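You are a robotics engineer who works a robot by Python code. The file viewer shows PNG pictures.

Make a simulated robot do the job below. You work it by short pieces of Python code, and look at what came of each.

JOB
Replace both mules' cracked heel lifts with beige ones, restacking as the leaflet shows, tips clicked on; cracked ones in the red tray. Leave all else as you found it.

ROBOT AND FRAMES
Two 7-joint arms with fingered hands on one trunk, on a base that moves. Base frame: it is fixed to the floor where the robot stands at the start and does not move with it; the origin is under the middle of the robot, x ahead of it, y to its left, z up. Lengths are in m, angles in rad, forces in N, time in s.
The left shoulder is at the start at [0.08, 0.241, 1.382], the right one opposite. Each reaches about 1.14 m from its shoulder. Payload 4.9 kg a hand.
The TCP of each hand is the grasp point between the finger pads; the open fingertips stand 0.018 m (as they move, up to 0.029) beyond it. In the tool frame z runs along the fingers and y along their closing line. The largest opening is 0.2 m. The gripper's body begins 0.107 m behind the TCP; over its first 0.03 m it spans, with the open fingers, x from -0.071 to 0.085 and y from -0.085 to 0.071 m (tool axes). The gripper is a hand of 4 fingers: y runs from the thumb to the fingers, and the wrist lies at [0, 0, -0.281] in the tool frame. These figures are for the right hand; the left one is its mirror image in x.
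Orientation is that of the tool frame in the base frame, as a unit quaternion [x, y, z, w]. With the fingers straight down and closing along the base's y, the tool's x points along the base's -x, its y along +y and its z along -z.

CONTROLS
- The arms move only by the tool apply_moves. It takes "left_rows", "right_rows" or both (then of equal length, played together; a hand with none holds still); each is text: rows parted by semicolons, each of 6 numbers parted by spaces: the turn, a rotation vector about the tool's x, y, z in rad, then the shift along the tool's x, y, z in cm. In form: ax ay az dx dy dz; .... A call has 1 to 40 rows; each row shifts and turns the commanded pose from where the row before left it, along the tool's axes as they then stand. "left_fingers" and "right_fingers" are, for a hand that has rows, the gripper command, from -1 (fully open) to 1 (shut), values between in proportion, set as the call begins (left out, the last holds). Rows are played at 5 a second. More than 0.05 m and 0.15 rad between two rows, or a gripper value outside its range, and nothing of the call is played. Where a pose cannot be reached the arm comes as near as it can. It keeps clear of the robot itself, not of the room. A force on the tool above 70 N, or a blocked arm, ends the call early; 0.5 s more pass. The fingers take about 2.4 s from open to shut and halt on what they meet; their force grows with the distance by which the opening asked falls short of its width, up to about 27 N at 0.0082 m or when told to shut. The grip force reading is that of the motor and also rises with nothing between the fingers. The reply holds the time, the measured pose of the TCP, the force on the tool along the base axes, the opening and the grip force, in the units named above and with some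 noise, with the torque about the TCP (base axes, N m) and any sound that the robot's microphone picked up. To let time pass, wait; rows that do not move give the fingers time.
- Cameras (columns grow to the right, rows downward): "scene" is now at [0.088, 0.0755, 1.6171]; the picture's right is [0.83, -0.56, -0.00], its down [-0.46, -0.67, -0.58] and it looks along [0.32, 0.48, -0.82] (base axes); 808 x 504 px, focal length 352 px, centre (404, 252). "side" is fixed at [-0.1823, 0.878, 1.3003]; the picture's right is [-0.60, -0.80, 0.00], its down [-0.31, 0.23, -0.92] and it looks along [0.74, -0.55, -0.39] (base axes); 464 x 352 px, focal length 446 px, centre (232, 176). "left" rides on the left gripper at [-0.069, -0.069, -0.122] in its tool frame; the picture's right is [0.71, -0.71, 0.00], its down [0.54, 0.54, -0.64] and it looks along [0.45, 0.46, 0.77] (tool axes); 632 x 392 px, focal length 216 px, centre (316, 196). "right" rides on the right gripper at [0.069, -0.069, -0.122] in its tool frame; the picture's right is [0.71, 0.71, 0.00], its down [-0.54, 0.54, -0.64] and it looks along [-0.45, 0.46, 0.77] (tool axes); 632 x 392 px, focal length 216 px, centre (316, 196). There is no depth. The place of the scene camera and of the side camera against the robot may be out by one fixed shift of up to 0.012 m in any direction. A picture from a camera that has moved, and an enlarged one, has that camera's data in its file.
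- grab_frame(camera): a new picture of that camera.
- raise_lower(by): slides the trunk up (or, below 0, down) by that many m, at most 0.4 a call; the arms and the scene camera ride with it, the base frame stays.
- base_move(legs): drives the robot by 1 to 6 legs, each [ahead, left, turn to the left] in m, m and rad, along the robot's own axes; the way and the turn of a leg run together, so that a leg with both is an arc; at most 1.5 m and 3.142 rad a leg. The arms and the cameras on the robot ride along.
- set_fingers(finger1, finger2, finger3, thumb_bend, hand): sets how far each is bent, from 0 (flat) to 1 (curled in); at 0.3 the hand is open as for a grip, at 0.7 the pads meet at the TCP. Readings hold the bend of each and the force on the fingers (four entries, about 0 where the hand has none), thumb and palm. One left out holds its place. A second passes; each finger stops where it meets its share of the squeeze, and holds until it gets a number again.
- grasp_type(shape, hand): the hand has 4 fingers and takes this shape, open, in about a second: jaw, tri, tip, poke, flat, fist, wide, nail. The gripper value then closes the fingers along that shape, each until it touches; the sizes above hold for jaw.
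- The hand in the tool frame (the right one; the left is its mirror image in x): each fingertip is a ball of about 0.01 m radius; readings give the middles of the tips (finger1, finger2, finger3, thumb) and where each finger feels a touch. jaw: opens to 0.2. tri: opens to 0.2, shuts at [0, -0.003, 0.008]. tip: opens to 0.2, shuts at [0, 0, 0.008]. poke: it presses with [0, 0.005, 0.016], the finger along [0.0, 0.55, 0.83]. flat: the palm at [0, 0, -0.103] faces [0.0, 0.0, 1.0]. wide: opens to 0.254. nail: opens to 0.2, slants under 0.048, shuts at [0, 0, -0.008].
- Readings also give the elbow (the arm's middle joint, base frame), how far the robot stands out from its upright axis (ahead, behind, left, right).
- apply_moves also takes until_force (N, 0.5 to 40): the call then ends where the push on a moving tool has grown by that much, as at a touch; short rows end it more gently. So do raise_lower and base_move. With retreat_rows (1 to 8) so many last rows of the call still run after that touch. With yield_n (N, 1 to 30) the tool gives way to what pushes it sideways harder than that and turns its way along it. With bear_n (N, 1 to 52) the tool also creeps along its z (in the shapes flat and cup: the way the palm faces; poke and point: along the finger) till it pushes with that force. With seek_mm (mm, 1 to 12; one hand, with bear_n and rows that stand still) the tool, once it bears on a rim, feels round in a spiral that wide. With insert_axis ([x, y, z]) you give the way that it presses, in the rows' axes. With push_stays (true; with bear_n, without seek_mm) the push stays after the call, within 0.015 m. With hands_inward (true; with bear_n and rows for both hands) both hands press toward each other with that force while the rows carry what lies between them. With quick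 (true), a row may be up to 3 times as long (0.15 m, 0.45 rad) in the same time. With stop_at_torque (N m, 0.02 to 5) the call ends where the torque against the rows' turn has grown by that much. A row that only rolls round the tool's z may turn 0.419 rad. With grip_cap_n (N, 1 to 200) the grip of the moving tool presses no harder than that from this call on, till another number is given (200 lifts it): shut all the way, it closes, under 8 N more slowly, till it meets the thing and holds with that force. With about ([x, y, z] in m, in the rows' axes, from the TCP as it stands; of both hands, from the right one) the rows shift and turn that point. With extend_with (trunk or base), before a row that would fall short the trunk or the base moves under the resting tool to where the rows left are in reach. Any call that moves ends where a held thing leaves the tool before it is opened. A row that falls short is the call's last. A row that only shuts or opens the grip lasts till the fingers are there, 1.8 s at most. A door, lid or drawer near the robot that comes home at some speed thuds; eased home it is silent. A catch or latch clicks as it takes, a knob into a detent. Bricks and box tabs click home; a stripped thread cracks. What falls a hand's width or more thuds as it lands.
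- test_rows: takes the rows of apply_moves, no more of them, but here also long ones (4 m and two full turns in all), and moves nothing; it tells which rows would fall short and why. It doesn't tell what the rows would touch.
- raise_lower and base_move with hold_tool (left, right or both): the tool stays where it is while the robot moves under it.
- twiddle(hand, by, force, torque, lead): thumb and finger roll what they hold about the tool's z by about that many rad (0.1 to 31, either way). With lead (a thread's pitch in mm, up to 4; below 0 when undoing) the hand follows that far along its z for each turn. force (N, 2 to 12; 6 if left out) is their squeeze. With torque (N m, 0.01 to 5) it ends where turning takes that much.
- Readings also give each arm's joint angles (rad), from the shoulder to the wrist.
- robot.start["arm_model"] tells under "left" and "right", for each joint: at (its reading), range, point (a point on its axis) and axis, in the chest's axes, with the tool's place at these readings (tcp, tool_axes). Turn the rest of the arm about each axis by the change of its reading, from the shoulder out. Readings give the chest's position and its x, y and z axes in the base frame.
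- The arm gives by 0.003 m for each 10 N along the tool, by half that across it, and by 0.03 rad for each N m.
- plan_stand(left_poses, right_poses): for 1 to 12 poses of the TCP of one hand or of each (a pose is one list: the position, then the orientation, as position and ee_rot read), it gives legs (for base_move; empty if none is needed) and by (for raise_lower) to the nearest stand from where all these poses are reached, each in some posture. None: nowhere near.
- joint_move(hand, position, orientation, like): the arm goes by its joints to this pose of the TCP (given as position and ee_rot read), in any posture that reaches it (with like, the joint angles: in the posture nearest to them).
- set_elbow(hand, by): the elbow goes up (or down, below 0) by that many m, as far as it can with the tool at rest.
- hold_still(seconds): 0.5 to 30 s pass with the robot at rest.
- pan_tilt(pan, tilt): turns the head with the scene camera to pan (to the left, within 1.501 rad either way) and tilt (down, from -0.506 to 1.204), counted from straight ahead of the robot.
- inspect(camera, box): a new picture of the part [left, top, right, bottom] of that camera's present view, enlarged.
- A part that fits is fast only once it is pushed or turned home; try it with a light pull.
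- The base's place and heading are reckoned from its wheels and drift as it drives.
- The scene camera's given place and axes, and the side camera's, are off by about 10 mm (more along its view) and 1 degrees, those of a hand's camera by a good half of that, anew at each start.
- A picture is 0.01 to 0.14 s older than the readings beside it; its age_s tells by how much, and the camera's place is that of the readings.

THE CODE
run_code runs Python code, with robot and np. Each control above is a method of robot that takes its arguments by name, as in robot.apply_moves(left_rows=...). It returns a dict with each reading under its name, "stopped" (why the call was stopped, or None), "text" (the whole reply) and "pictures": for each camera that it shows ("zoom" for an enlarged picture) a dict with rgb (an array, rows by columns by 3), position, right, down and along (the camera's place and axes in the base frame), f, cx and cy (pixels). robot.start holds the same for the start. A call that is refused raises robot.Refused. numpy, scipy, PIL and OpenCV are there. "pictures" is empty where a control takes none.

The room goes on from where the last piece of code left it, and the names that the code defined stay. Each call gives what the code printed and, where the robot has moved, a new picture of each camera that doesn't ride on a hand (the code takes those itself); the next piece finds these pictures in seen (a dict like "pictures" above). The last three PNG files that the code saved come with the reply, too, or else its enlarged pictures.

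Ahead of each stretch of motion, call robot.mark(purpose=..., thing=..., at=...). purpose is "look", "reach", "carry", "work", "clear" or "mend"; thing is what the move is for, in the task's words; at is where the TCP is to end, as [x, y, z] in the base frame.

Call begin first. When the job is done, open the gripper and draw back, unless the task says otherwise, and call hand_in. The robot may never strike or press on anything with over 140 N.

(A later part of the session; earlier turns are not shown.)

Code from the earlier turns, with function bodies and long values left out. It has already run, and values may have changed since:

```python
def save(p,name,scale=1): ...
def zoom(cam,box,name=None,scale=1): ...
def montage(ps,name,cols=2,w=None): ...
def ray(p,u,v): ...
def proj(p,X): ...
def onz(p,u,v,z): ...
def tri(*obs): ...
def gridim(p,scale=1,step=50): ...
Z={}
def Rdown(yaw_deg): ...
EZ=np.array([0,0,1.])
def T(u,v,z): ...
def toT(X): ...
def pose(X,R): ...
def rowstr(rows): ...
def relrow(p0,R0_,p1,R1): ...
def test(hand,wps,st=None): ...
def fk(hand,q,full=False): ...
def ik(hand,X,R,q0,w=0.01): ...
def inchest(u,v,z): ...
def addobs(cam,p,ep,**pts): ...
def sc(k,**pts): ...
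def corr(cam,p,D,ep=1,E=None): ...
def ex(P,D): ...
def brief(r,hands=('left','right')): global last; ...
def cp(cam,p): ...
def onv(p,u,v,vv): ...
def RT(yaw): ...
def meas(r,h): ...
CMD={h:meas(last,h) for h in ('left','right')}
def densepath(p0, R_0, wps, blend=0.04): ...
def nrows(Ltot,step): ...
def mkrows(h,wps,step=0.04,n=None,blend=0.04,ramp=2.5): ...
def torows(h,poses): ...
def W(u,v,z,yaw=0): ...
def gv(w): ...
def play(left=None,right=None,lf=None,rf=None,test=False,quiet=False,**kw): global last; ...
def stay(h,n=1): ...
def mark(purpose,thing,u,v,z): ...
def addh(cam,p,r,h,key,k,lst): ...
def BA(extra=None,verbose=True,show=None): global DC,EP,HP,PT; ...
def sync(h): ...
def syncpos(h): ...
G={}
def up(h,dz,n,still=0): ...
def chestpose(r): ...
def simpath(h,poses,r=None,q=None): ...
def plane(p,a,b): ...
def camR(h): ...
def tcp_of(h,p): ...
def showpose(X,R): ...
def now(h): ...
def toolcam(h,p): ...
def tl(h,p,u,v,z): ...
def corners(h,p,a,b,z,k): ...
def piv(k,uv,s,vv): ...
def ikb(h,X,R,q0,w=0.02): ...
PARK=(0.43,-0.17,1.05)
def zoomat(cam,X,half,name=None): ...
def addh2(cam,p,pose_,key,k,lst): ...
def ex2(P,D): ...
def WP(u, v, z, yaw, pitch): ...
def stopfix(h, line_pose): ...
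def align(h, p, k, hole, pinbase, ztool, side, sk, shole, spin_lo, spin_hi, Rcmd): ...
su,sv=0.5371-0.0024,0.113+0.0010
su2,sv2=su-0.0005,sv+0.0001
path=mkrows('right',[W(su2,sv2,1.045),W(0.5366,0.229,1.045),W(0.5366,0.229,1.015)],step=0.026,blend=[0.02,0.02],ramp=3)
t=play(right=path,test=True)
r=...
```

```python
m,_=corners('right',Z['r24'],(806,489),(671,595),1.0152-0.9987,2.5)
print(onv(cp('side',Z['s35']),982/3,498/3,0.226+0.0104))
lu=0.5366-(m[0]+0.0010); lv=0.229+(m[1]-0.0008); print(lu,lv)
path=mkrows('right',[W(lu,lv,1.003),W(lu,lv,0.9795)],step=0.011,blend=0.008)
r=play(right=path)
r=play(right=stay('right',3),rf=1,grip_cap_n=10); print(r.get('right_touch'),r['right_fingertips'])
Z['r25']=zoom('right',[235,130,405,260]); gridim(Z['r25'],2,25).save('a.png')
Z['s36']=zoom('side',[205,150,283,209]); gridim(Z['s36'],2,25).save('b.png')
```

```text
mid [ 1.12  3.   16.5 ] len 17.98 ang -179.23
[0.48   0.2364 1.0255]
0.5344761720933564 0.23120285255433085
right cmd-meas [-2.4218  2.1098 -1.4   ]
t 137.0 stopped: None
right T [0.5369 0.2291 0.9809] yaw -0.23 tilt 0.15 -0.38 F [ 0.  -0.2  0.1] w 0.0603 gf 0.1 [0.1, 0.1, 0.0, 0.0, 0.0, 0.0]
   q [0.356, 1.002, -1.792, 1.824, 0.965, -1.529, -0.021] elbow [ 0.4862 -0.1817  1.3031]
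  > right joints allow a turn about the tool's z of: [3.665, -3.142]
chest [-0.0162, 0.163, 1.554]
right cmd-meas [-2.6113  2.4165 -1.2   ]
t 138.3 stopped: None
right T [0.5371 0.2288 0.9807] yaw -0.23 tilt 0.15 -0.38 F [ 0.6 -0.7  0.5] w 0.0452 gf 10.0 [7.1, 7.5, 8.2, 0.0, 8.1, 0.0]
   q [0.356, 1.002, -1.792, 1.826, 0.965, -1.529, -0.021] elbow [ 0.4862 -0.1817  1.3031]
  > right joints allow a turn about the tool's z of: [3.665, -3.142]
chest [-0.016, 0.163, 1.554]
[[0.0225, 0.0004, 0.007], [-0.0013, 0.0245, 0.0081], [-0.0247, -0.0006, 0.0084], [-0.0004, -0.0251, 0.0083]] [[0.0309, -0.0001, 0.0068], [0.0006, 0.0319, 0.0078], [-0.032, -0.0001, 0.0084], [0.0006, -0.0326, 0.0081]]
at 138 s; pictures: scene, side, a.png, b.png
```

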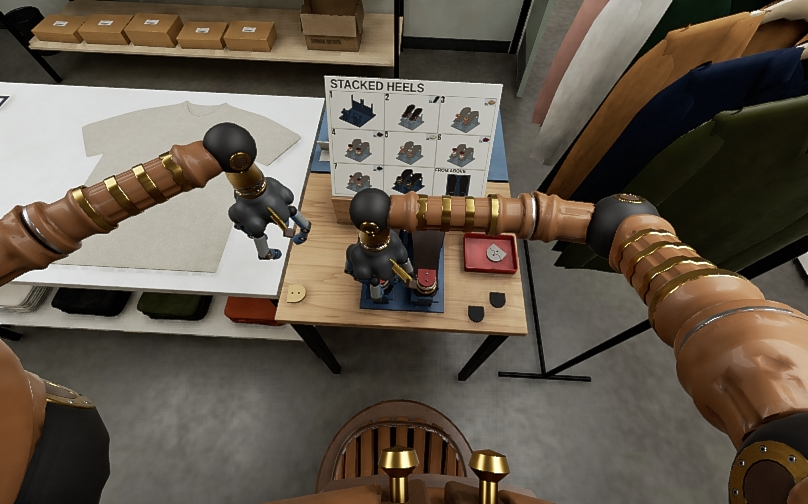

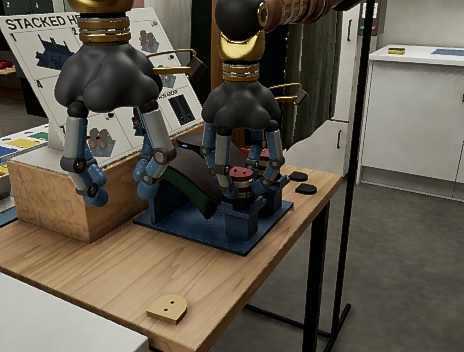

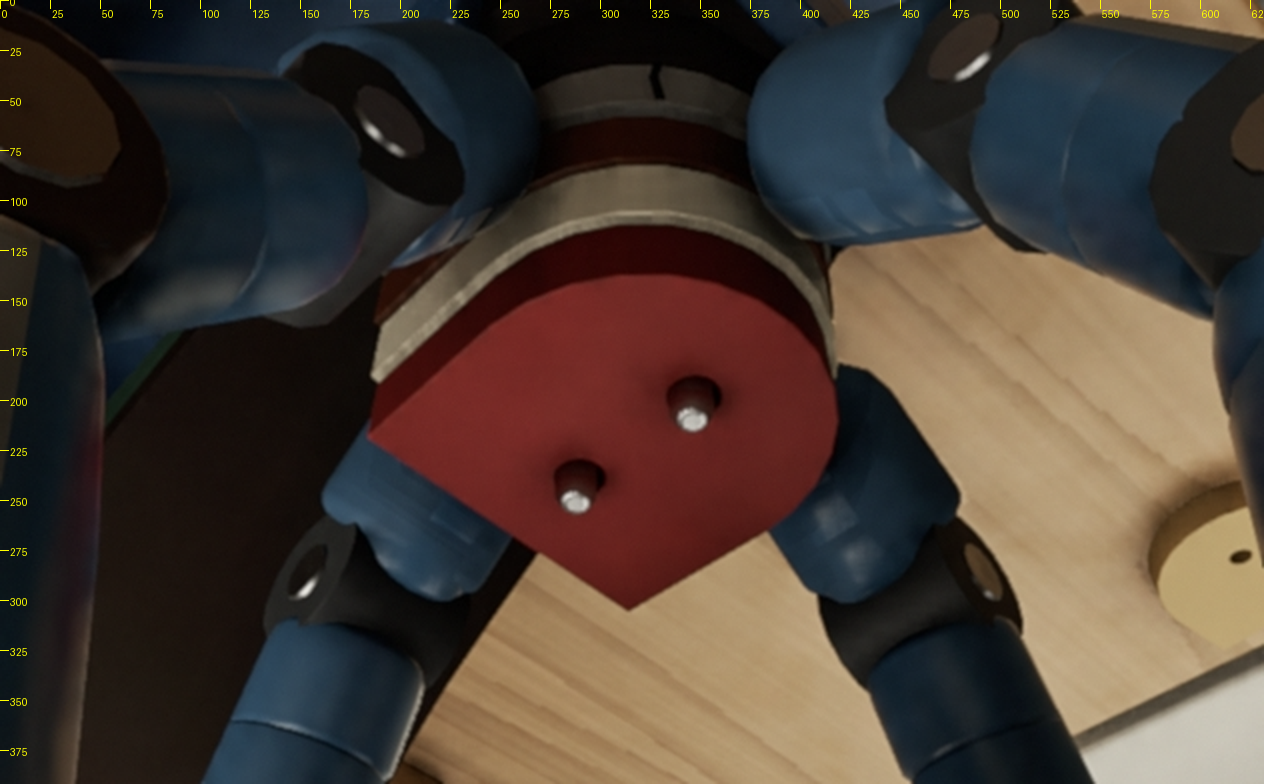

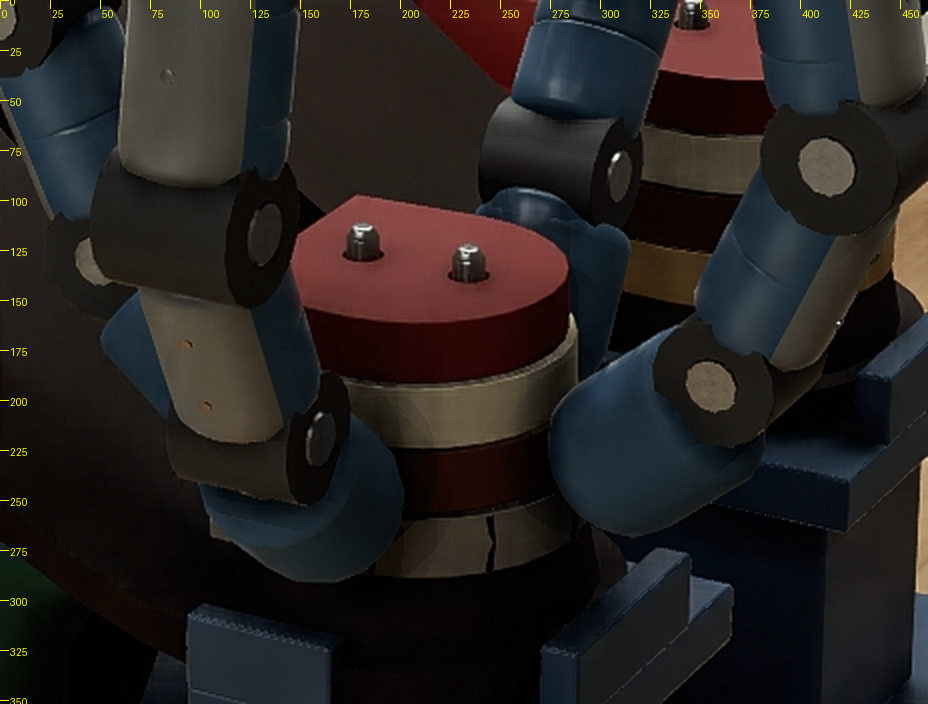

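```python
mark('carry','brown, cream and red lifts of the left mule',*PARK)
r=play(right=up('right',0.009,4)+[(CMD['right'][0]+EZ*z,CMD['right'][1]) for z in np.linspace(0.0125,0.040,8)],until_force=6); print(r.get('right_touch'))
Z['r26']=zoom('right',[235,110,405,260]); gridim(Z['r26'],2.5,25).save('a.png')
Z['s37']=zoom('side',[205,133,283,192]); gridim(Z['s37'],3,25).save('b.png')
G['stL']=dict(hover=CMD['right'])
```

```text
right cmd-meas [-3.4713  2.7003  1.7   ]
t 141.1 stopped: None
right T [0.5379 0.2285 1.0178] yaw -0.23 tilt 0.04 -0.36 F [ 0.5  0.2 -0.6] w 0.0455 gf 9.7 [7.7, 9.6, 9.1, 0.0, 9.1, 0.0]
   q [0.358, 1.04, -1.754, 1.887, 1.011, -1.581, 0.007] elbow [ 0.4968 -0.1881  1.3197]
  > right joints allow a turn about the tool's z of: [3.491, -3.142]
chest [-0.0168, 0.1628, 1.5536]
[[0.0231, 0.0001, 0.0077], [-0.0014, 0.0249, 0.0075], [-0.0249, 0.0004, 0.008], [-0.0015, -0.0249, 0.0079]]
at 141 s; pictures: scene, side, a.png, b.png
```

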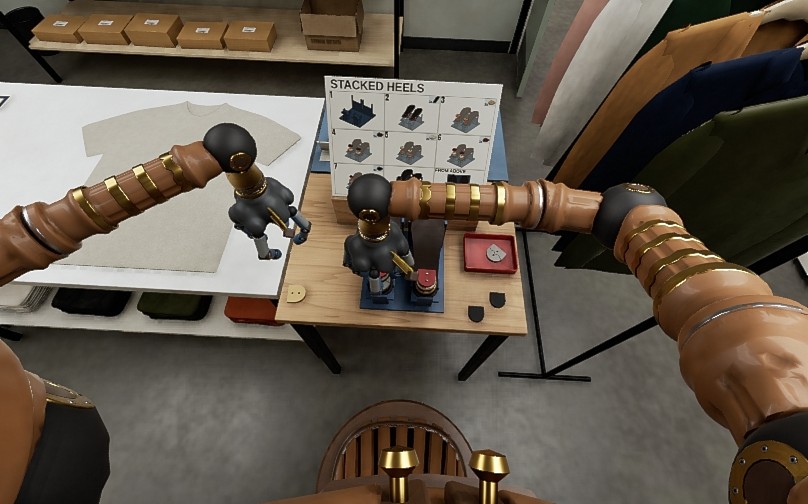

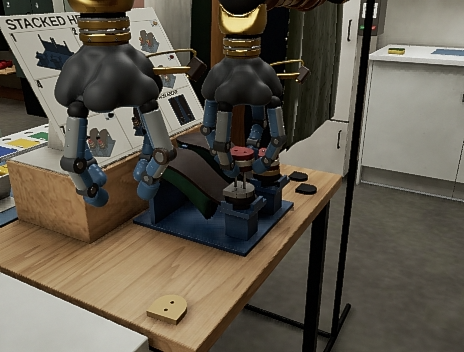

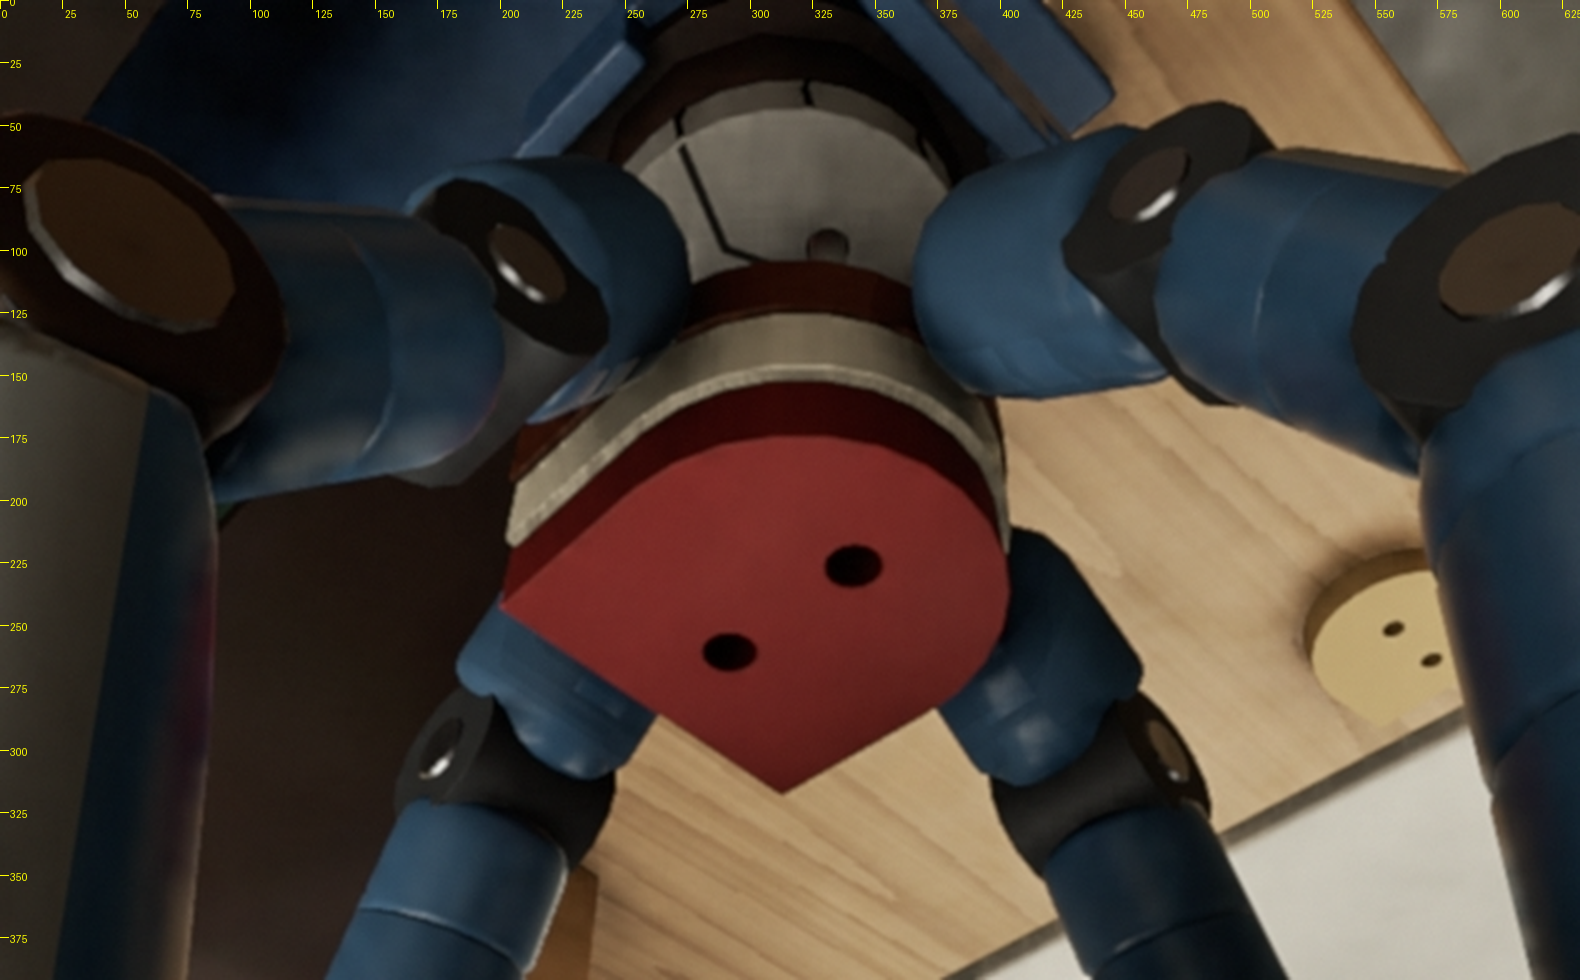

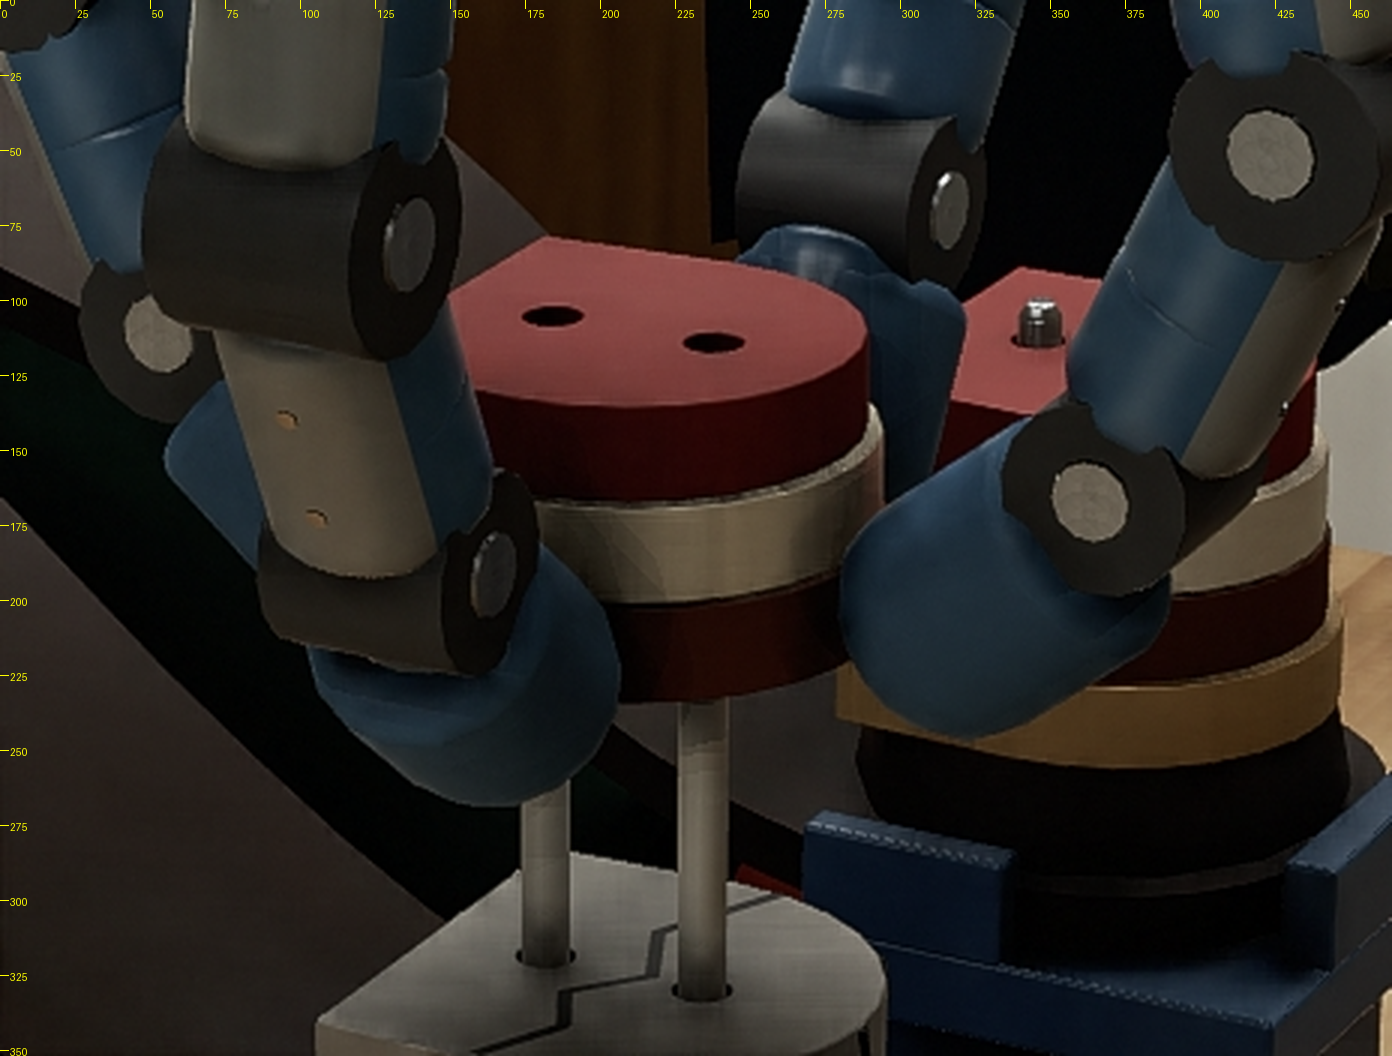

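```python
mark('reach','cracked lift of the left mule',0.539,0.228,0.972)
r=robot.set_fingers(thumb_bend=0.51,hand='left'); last=r
pr_=mkrows('right',[W(lu,lv,1.052),W(0.46,0.06,1.052),W(*PARK)],step=0.032,blend=[0.022,0.08],ramp=4)
pl_=stay('left',6)+mkrows('left',[WP(0.5412,0.2281,1.052,-90,-10),WP(0.5412,0.2281,1.0,-90,-13)],step=0.03,blend=0.035,ramp=3)
n=max(len(pl_),len(pr_))
print(len(pl_),len(pr_),[round(float(np.linalg.norm((pl_[min(i,len(pl_)-1)][0]-pr_[min(i,len(pr_)-1)][0])[:2])),2) for i in range(n)])
t=play(left=pl_,right=pr_,test=True); print(t)
if 'short' not in t:
    r=play(left=pl_,right=pr_); now('left'); print(r['left_fingertips'],r.get('right_touch'))
    Z['l25']=zoom('left',[235,100,405,240]); gridim(Z['l25'],2.5,25).save('a.png')
    Z['s38']=zoom('side',[200,140,290,208]); gridim(Z['s38'],3,25).save('b.png')
```

```text
18 16 [0.25, 0.25, 0.27, 0.3, 0.33, 0.37, 0.4, 0.42, 0.43, 0.43, 0.44, 0.44, 0.44, 0.43, 0.42, 0.41, 0.41, 0.41]
every row is in reach
left fingertips at the last pose, as now bent (base frame): [[0.411, 0.394, 1.0], [0.43, 0.447, 1.009], [0.378, 0.467, 1.0], [0.344, 0.408, 0.987]]
right fingertips at the last pose, as now bent (base frame): [[0.437, 0.012, 1.043], [0.451, 0.054, 1.043], [0.493, 0.037, 1.042], [0.478, -0.005, 1.042]]
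left cmd-meas [2.6799 0.3555 0.495 ]
right cmd-meas [-2.9137  0.2678 -1.1   ]
t 147.1 stopped: None
left T [0.5367 0.2277 1.0073] yaw -89.58 tilt -11.71 5.36 F [-0.1  0.7 -0.2] w 0.055 gf 0.0 [0.0, 0.0, 0.0, 0.0, 0.1, 0.0]
   q [0.869, 0.929, -1.979, 2.194, 0.606, -1.623, 1.41] elbow [0.38   0.6335 1.2698]
right T [ 0.4329 -0.1703  1.0511] yaw -0.23 tilt 0.09 -0.14 F [ 0.8  0.1 -0.7] w 0.0457 gf 10.3 [7.4, 9.7, 9.2, 0.1, 9.3, 0.1]
   q [1.401, 1.396, -2.168, 2.417, 0.991, -1.335, -0.428] elbow [ 0.2304 -0.5148  1.4494]
  > left joints allow a turn about the tool's z of: [5.236, -2.443]
  > right joints allow a turn about the tool's z of: [4.014, -2.967]
chest [-0.0154, 0.1588, 1.5546]
left now T [0.5366 0.2269 1.0076] yaw -89.64  z-axis(u,v) deg 12.71 -0.11 | cmd-now mm [2.8188 1.1773 0.2106]
[[-0.0399, 0.0006, 0.0083], [-0.0003, 0.0407, 0.0087], [0.0396, 0.0, 0.0077], [-0.0003, -0.0561, 0.0076]] [[0.0238, 0.0, 0.0068], [-0.001, 0.0253, 0.007], [-0.0248, 0.0003, 0.0079], [-0.0014, -0.0254, 0.0075]]
at 147 s; pictures: scene, side, a.png, b.png
```

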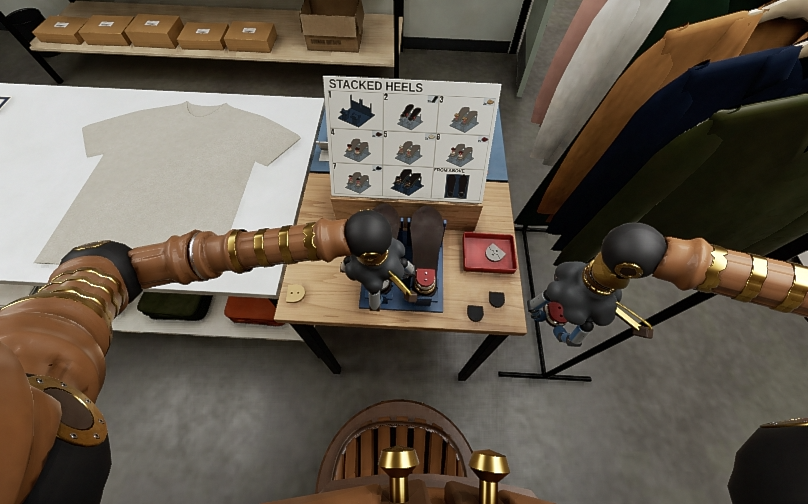

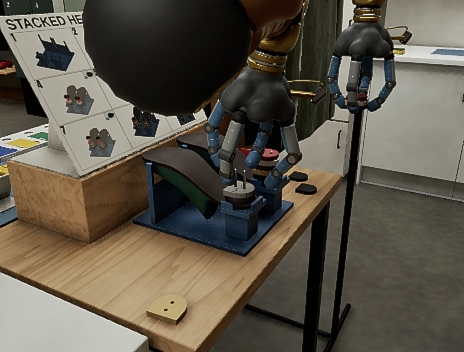

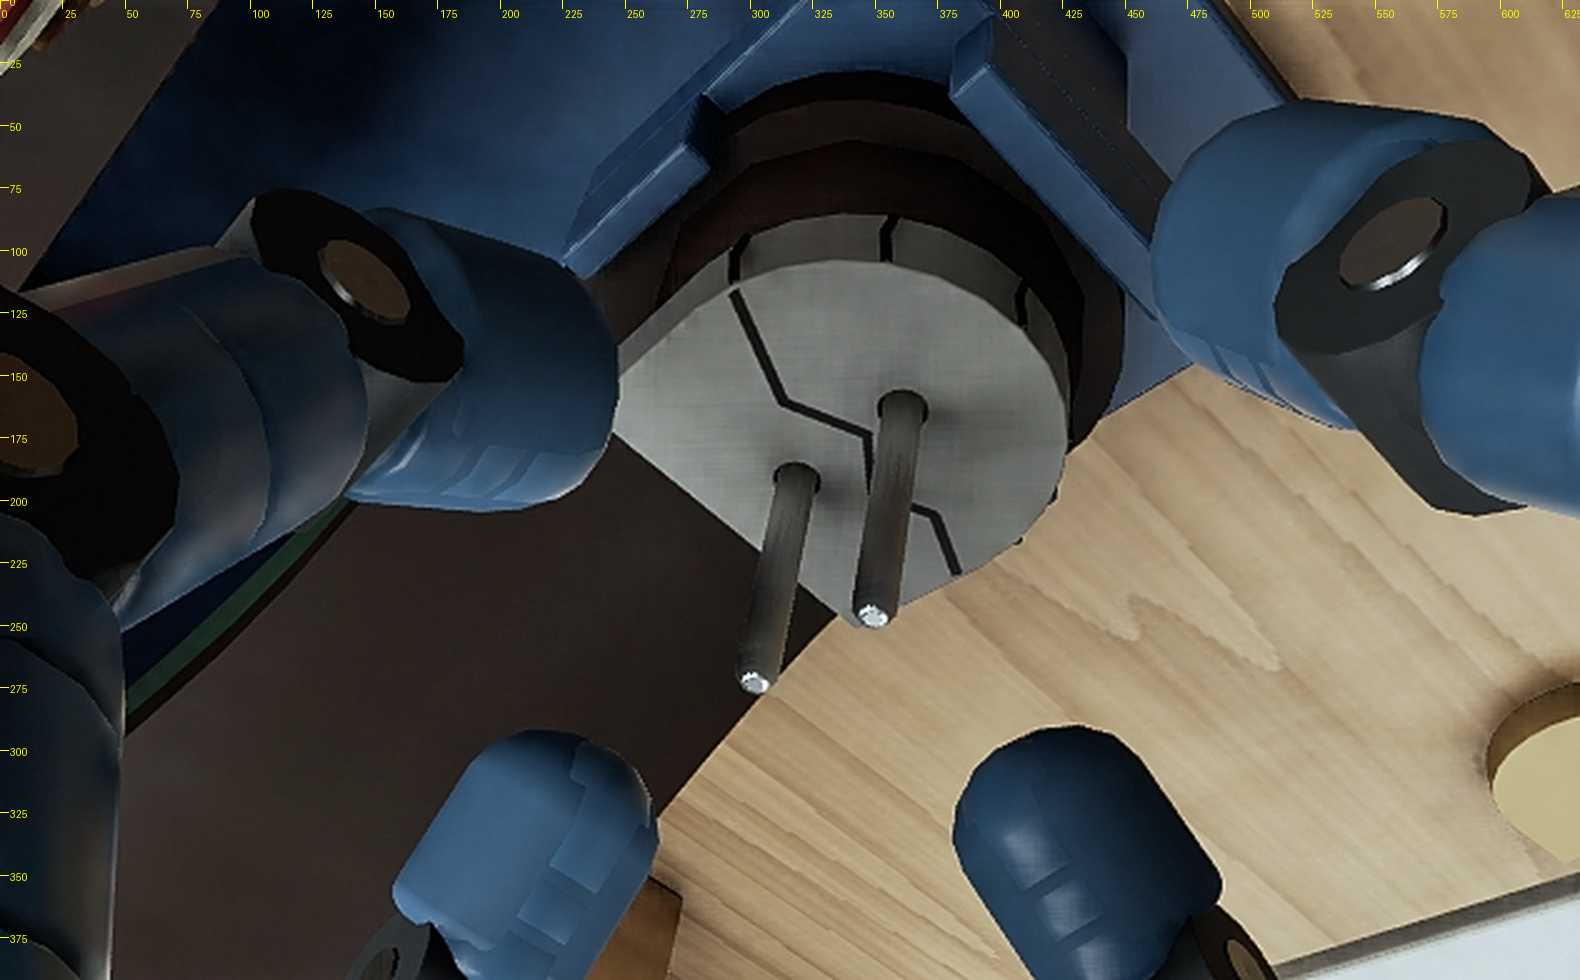

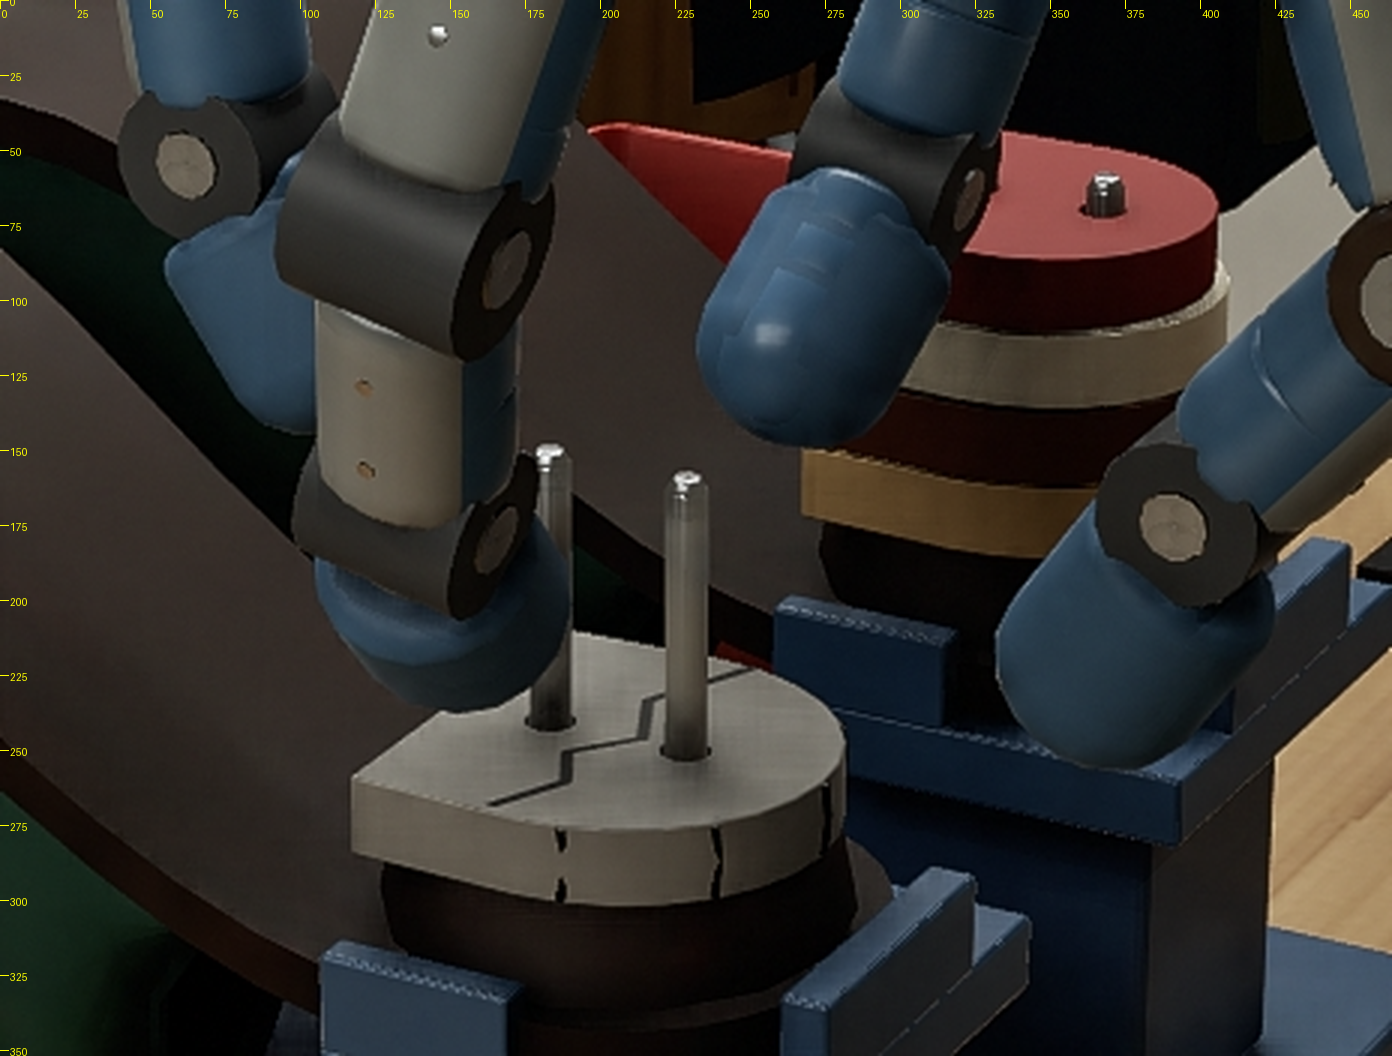

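```python
def rel(h,p,k,uv,R,tcpz,z):
    o,d=ray(toolcam(h,p),uv[0]/k,uv[1]/k);o=R.apply(o);d=R.apply(d);return toT(o+d*(z-tcpz-o[2])/d[2])
Rp=WP(0,0,0,-90,-14)[1]
a=(rel('left',Z['l13'],2,(668,668),Rp,0.9751,0.9987)+rel('left',Z['l13'],2,(545,718),Rp,0.9751,0.9987))/2;print('R case: pins from TCP',a)
Rp=CMD['left'][1]
b=(rel('left',Z['l25'],2.5,(873,616),Rp,1.0075,0.9987)+rel('left',Z['l25'],2.5,(755,683),Rp,1.0075,0.9987))/2;print('now',b)
b2=(rel('left',Z['l25'],2.5,(902,409),Rp,1.0075,0.9642)+rel('left',Z['l25'],2.5,(797,481),Rp,1.0075,0.9642))/2;print('holes',b2)
cu=0.5412+(b[0]-0.0012); cv_=0.2281+b[1]; print(cu,cv_)
path=mkrows('left',[WP(cu,cv_,0.985,-90,-13),WP(cu,cv_,0.9648,-90,-13)],step=0.011,blend=0.01)
r=play(left=path,until_force=4,grip_cap_n=27); print(r.get('left_touch'))
if r['stopped']: stopfix('left',path[-1])
else:
    r=robot.set_fingers(finger1=0.72,finger3=0.72,hand='left'); brief(r,['left']); print(r.get('left_touch'),r['left_fingertips'])
Z['l26']=zoom('left',[235,120,405,240]); gridim(Z['l26'],2,25).save('a.png')
Z['s39']=zoom('side',[200,150,290,218]); gridim(Z['s39'],2,25).save('b.png')
```

```text
R case: pins from TCP [ 0.0009 -0.0004  0.0236]
now [ 0.0029  0.0022 -0.0088]
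holes [ 0.0029  0.0023 -0.0433]
0.5428809508358482 0.2302969751986811
left cmd-meas [2.5511 0.5214 0.795 ]
t 149.1 stopped: None
left T [0.5385 0.2298 0.9718] yaw -89.58 tilt -11.71 5.36 F [-0.1  0.5 -0.6] w 0.055 gf 0.1 [0.1, 0.0, 0.0, 0.0, 0.0, 0.0]
   q [0.881, 0.916, -2.033, 2.135, 0.567, -1.555, 1.401] elbow [0.3727 0.6365 1.2679]
  > left joints allow a turn about the tool's z of: [5.236, -2.443]
chest [-0.0153, 0.1587, 1.5544]
None
t 150.3 stopped: None
left T [0.5385 0.2291 0.9753] yaw -89.59 tilt -11.75 5.20 F [-0.8  0.4  9.1] w 0.0516 gf 7.1 [7.0, 0.0, 6.5, 0.0, 0.0, 0.1]
   q [0.881, 0.918, -2.03, 2.14, 0.569, -1.559, 1.401] elbow [0.3763 0.633  1.2662]
chest [-0.0165, 0.1594, 1.5526]
[[-0.0275, -0.0014, 0.0158], None, [0.0266, -0.0007, 0.0158], None] [[-0.033, -0.0004, 0.0132], [-0.0003, 0.0407, 0.0087], [0.0343, -0.0005, 0.014], [-0.0003, -0.0561, 0.0076]]
at 150 s; pictures: scene, side, a.png, b.png
```

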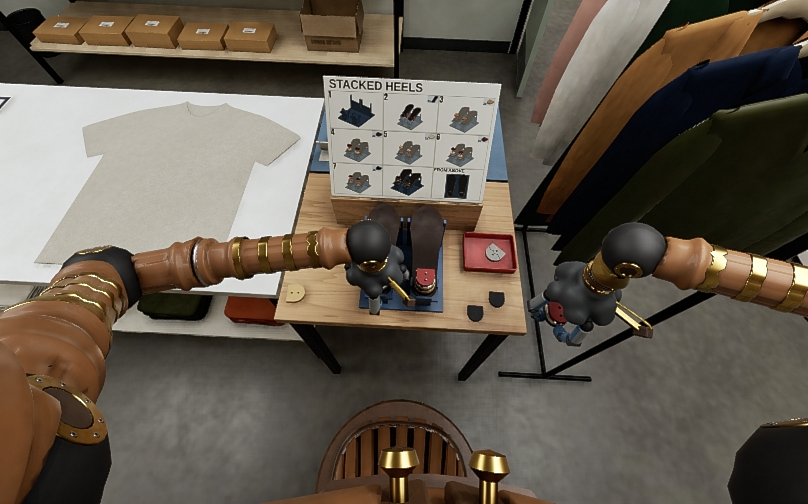

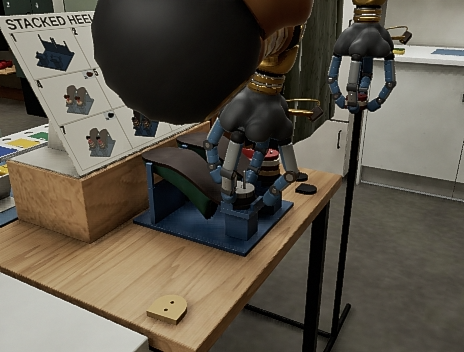

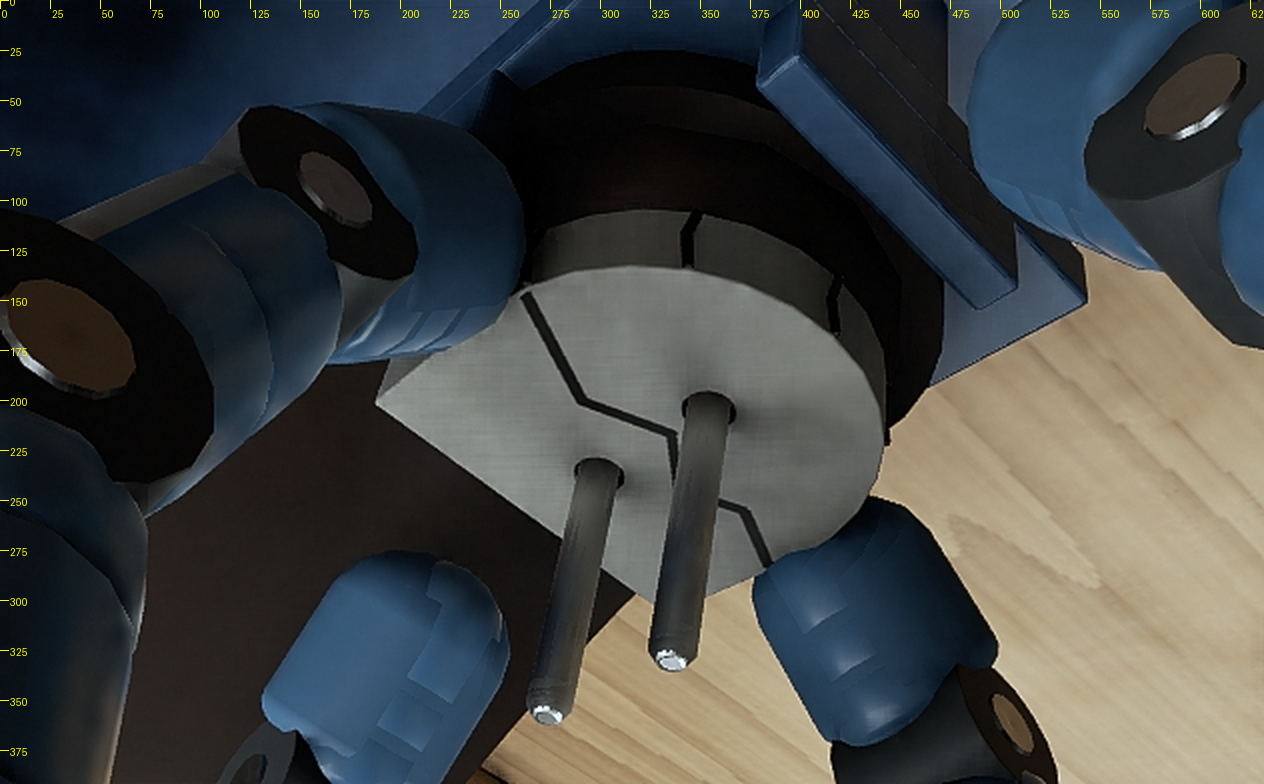

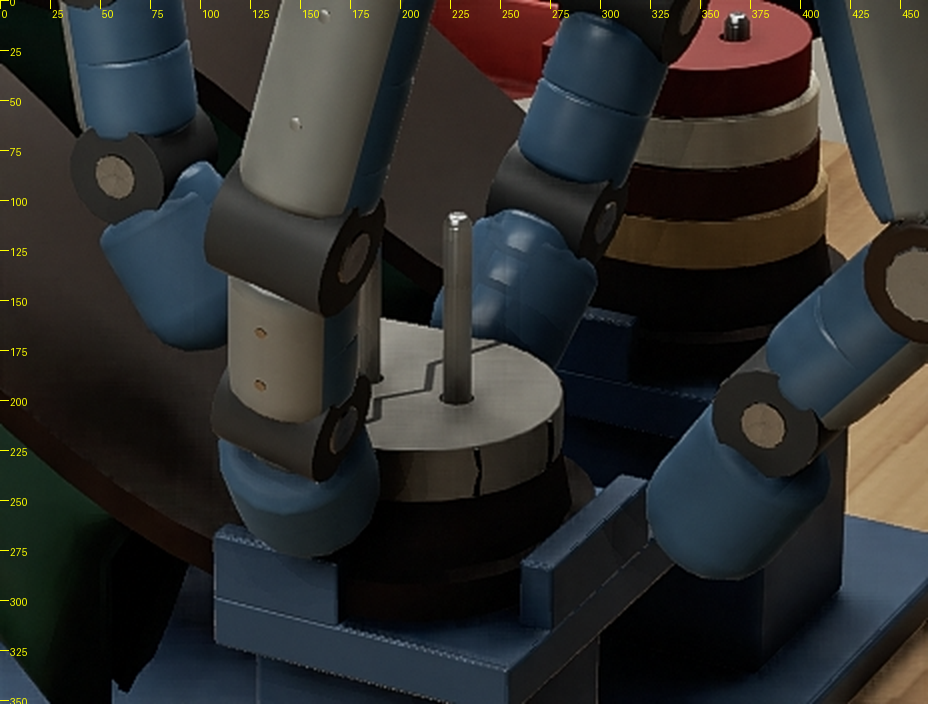

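```python
mark('carry',"left mule's cracked heel lift",0.688,-0.05,0.896)
r=play(left=up('left',0.018,7))
print(r['left_fingertips'],r['left_touch'],r['left_bend'])
Z['s60']=zoom('side',[195,125,295,200]);Z['l60']=zoom('left',[215,100,425,260])
save(Z['s60'],'a.png',2);save(Z['l60'],'b.png',2)
```

```text
left cmd-meas [1.4261 0.7066 0.095 ]
t 152.0 stopped: None
left T [0.5397 0.2296 0.9905] yaw -89.58 tilt -11.71 5.36 F [ 0.5 -0.7  1.2] w 0.0508 gf 3.7 [3.6, 0.0, 3.6, 0.0, 0.1, 0.0]
   q [0.878, 0.923, -2.005, 2.166, 0.588, -1.59, 1.403] elbow [0.3782 0.6366 1.2706]
  > left joints allow a turn about the tool's z of: [5.236, -2.443]
chest [-0.0151, 0.1588, 1.5526]
[[-0.0335, -0.0009, 0.013], [-0.0003, 0.0407, 0.0087], [0.0342, -0.0012, 0.0147], [-0.0003, -0.0561, 0.0076]] [[-0.0261, -0.0011, 0.014], None, [0.0257, -0.0011, 0.0143], None] [0.59, 0.58, 0.59, 0.51]
at 152 s; pictures: scene, side, a.png, b.png
```

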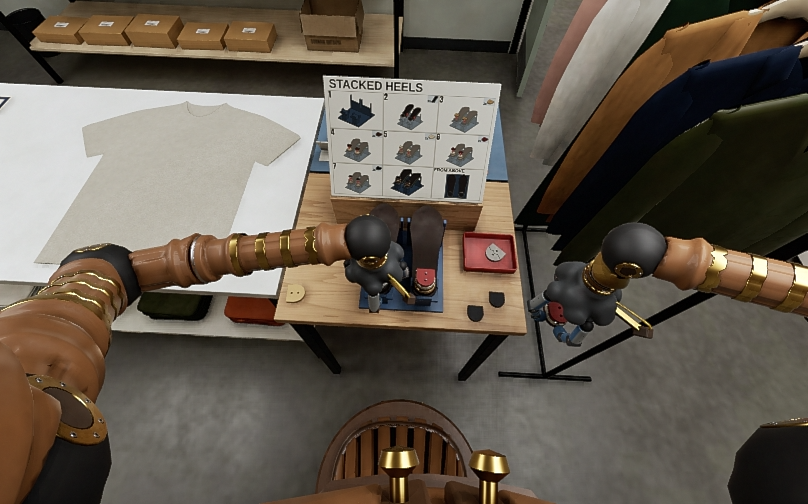

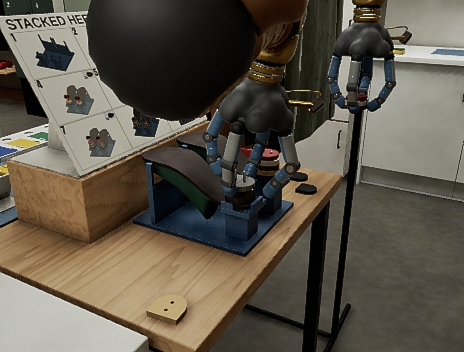

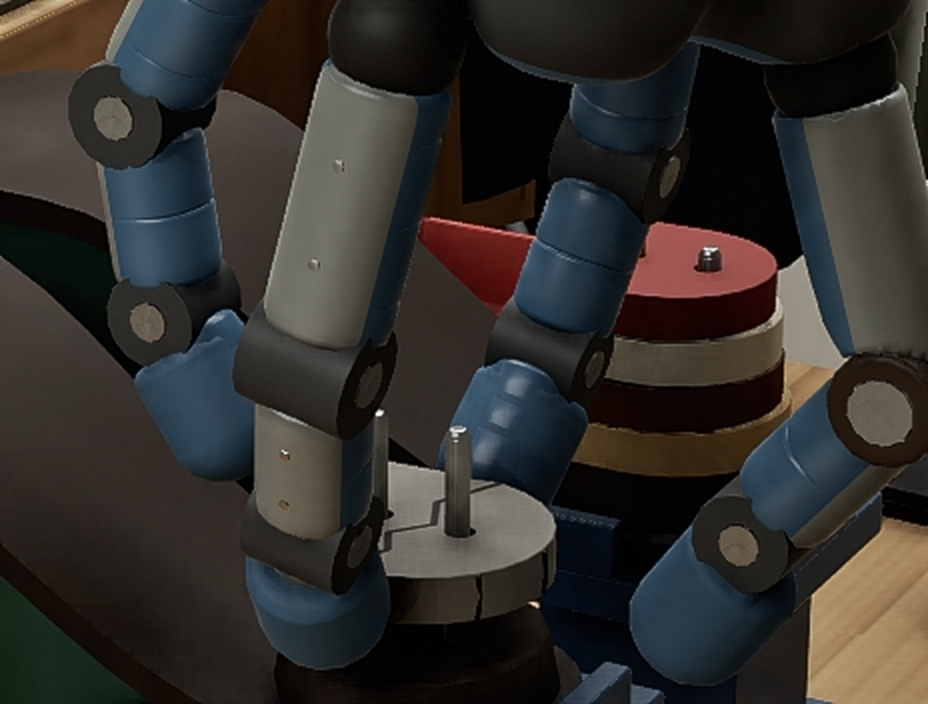

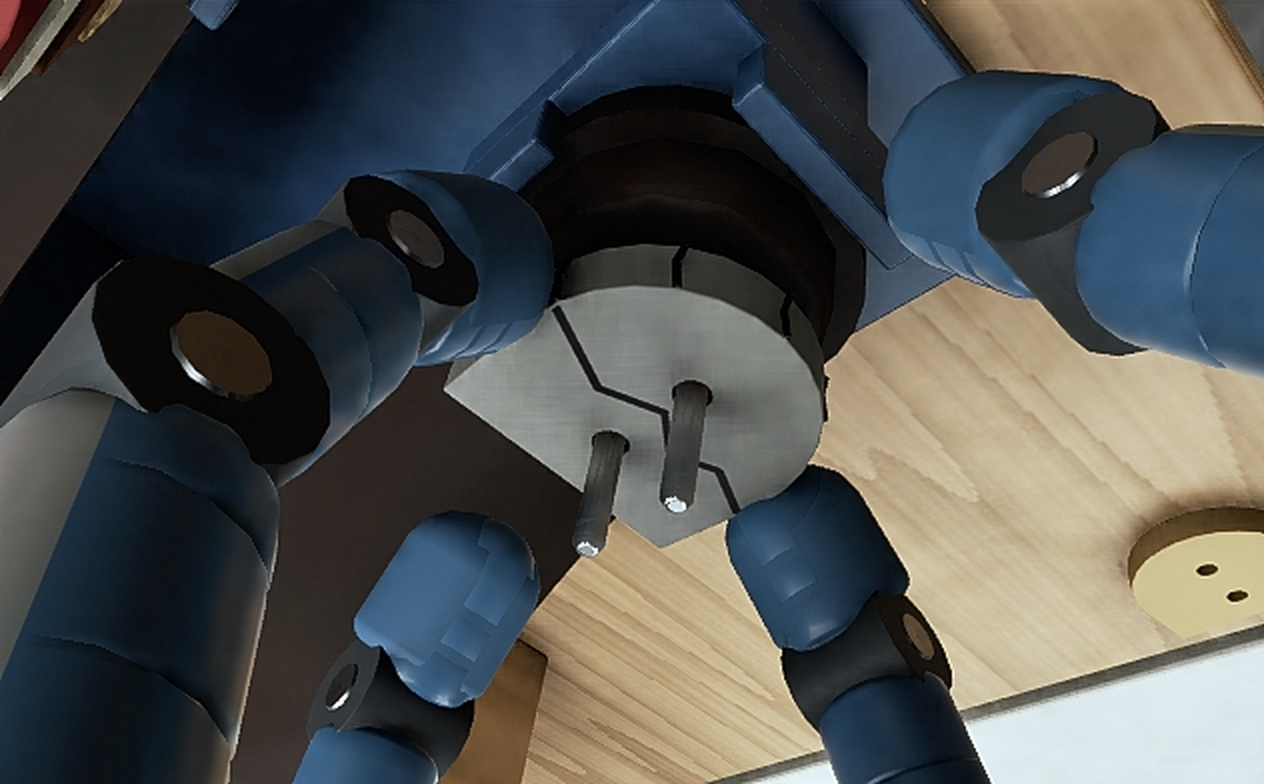

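```python
r=robot.set_fingers(finger1=0.72,finger3=0.72,hand='left');brief(r,['left']);print(r['left_fingertips'],r['left_touch'],r['left_bend'])
r=play(left=up('left',0.038,10),until_force=3)
print(r['left_fingertips'],r['left_touch'],r['left_bend'])
Z['s61']=zoom('side',[195,115,295,190]);Z['l61']=zoom('left',[215,100,425,260])
save(Z['s61'],'a.png',2);save(Z['l61'],'b.png',2)
```

```text
t 152.9 stopped: None
left T [0.5395 0.2295 0.9905] yaw -89.58 tilt -11.71 5.36 F [-0.9  0.4 -0.4] w 0.0514 gf 4.7 [4.9, 0.0, 4.9, 0.1, 0.0, 0.0]
   q [0.878, 0.923, -2.005, 2.166, 0.588, -1.59, 1.403] elbow [0.3782 0.6366 1.2706]
chest [-0.0151, 0.1588, 1.5526]
[[-0.0334, -0.0001, 0.0152], [-0.0003, 0.0407, 0.0087], [0.0344, -0.0002, 0.0144], [-0.0003, -0.0561, 0.0076]] [[-0.0259, -0.0012, 0.0144], None, [0.0258, -0.0005, 0.014], None] [0.58, 0.58, 0.58, 0.5]
left cmd-meas [3.4527 0.3286 0.795 ]
t 155.3 stopped: None
left T [0.5376 0.23   1.0278] yaw -89.59 tilt -11.65 5.26 F [-0.2 -0.4 -0.6] w 0.0519 gf 4.6 [4.9, 0.0, 5.0, 0.0, 0.1, 0.1]
   q [0.864, 0.948, -1.944, 2.225, 0.642, -1.656, 1.415] elbow [0.3881 0.6342 1.2818]
  > left joints allow a turn about the tool's z of: [5.236, -2.443]
chest [-0.015, 0.1588, 1.5531]
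[[-0.0338, 0.0, 0.0146], [-0.0003, 0.0407, 0.0087], [0.0344, -0.0002, 0.0144], [-0.0003, -0.0561, 0.0076]] [[-0.0253, 0.0002, 0.0152], None, [0.0267, -0.0014, 0.015], None] [0.58, 0.58, 0.58, 0.5]
at 155 s; pictures: scene, side, a.png, b.png
```

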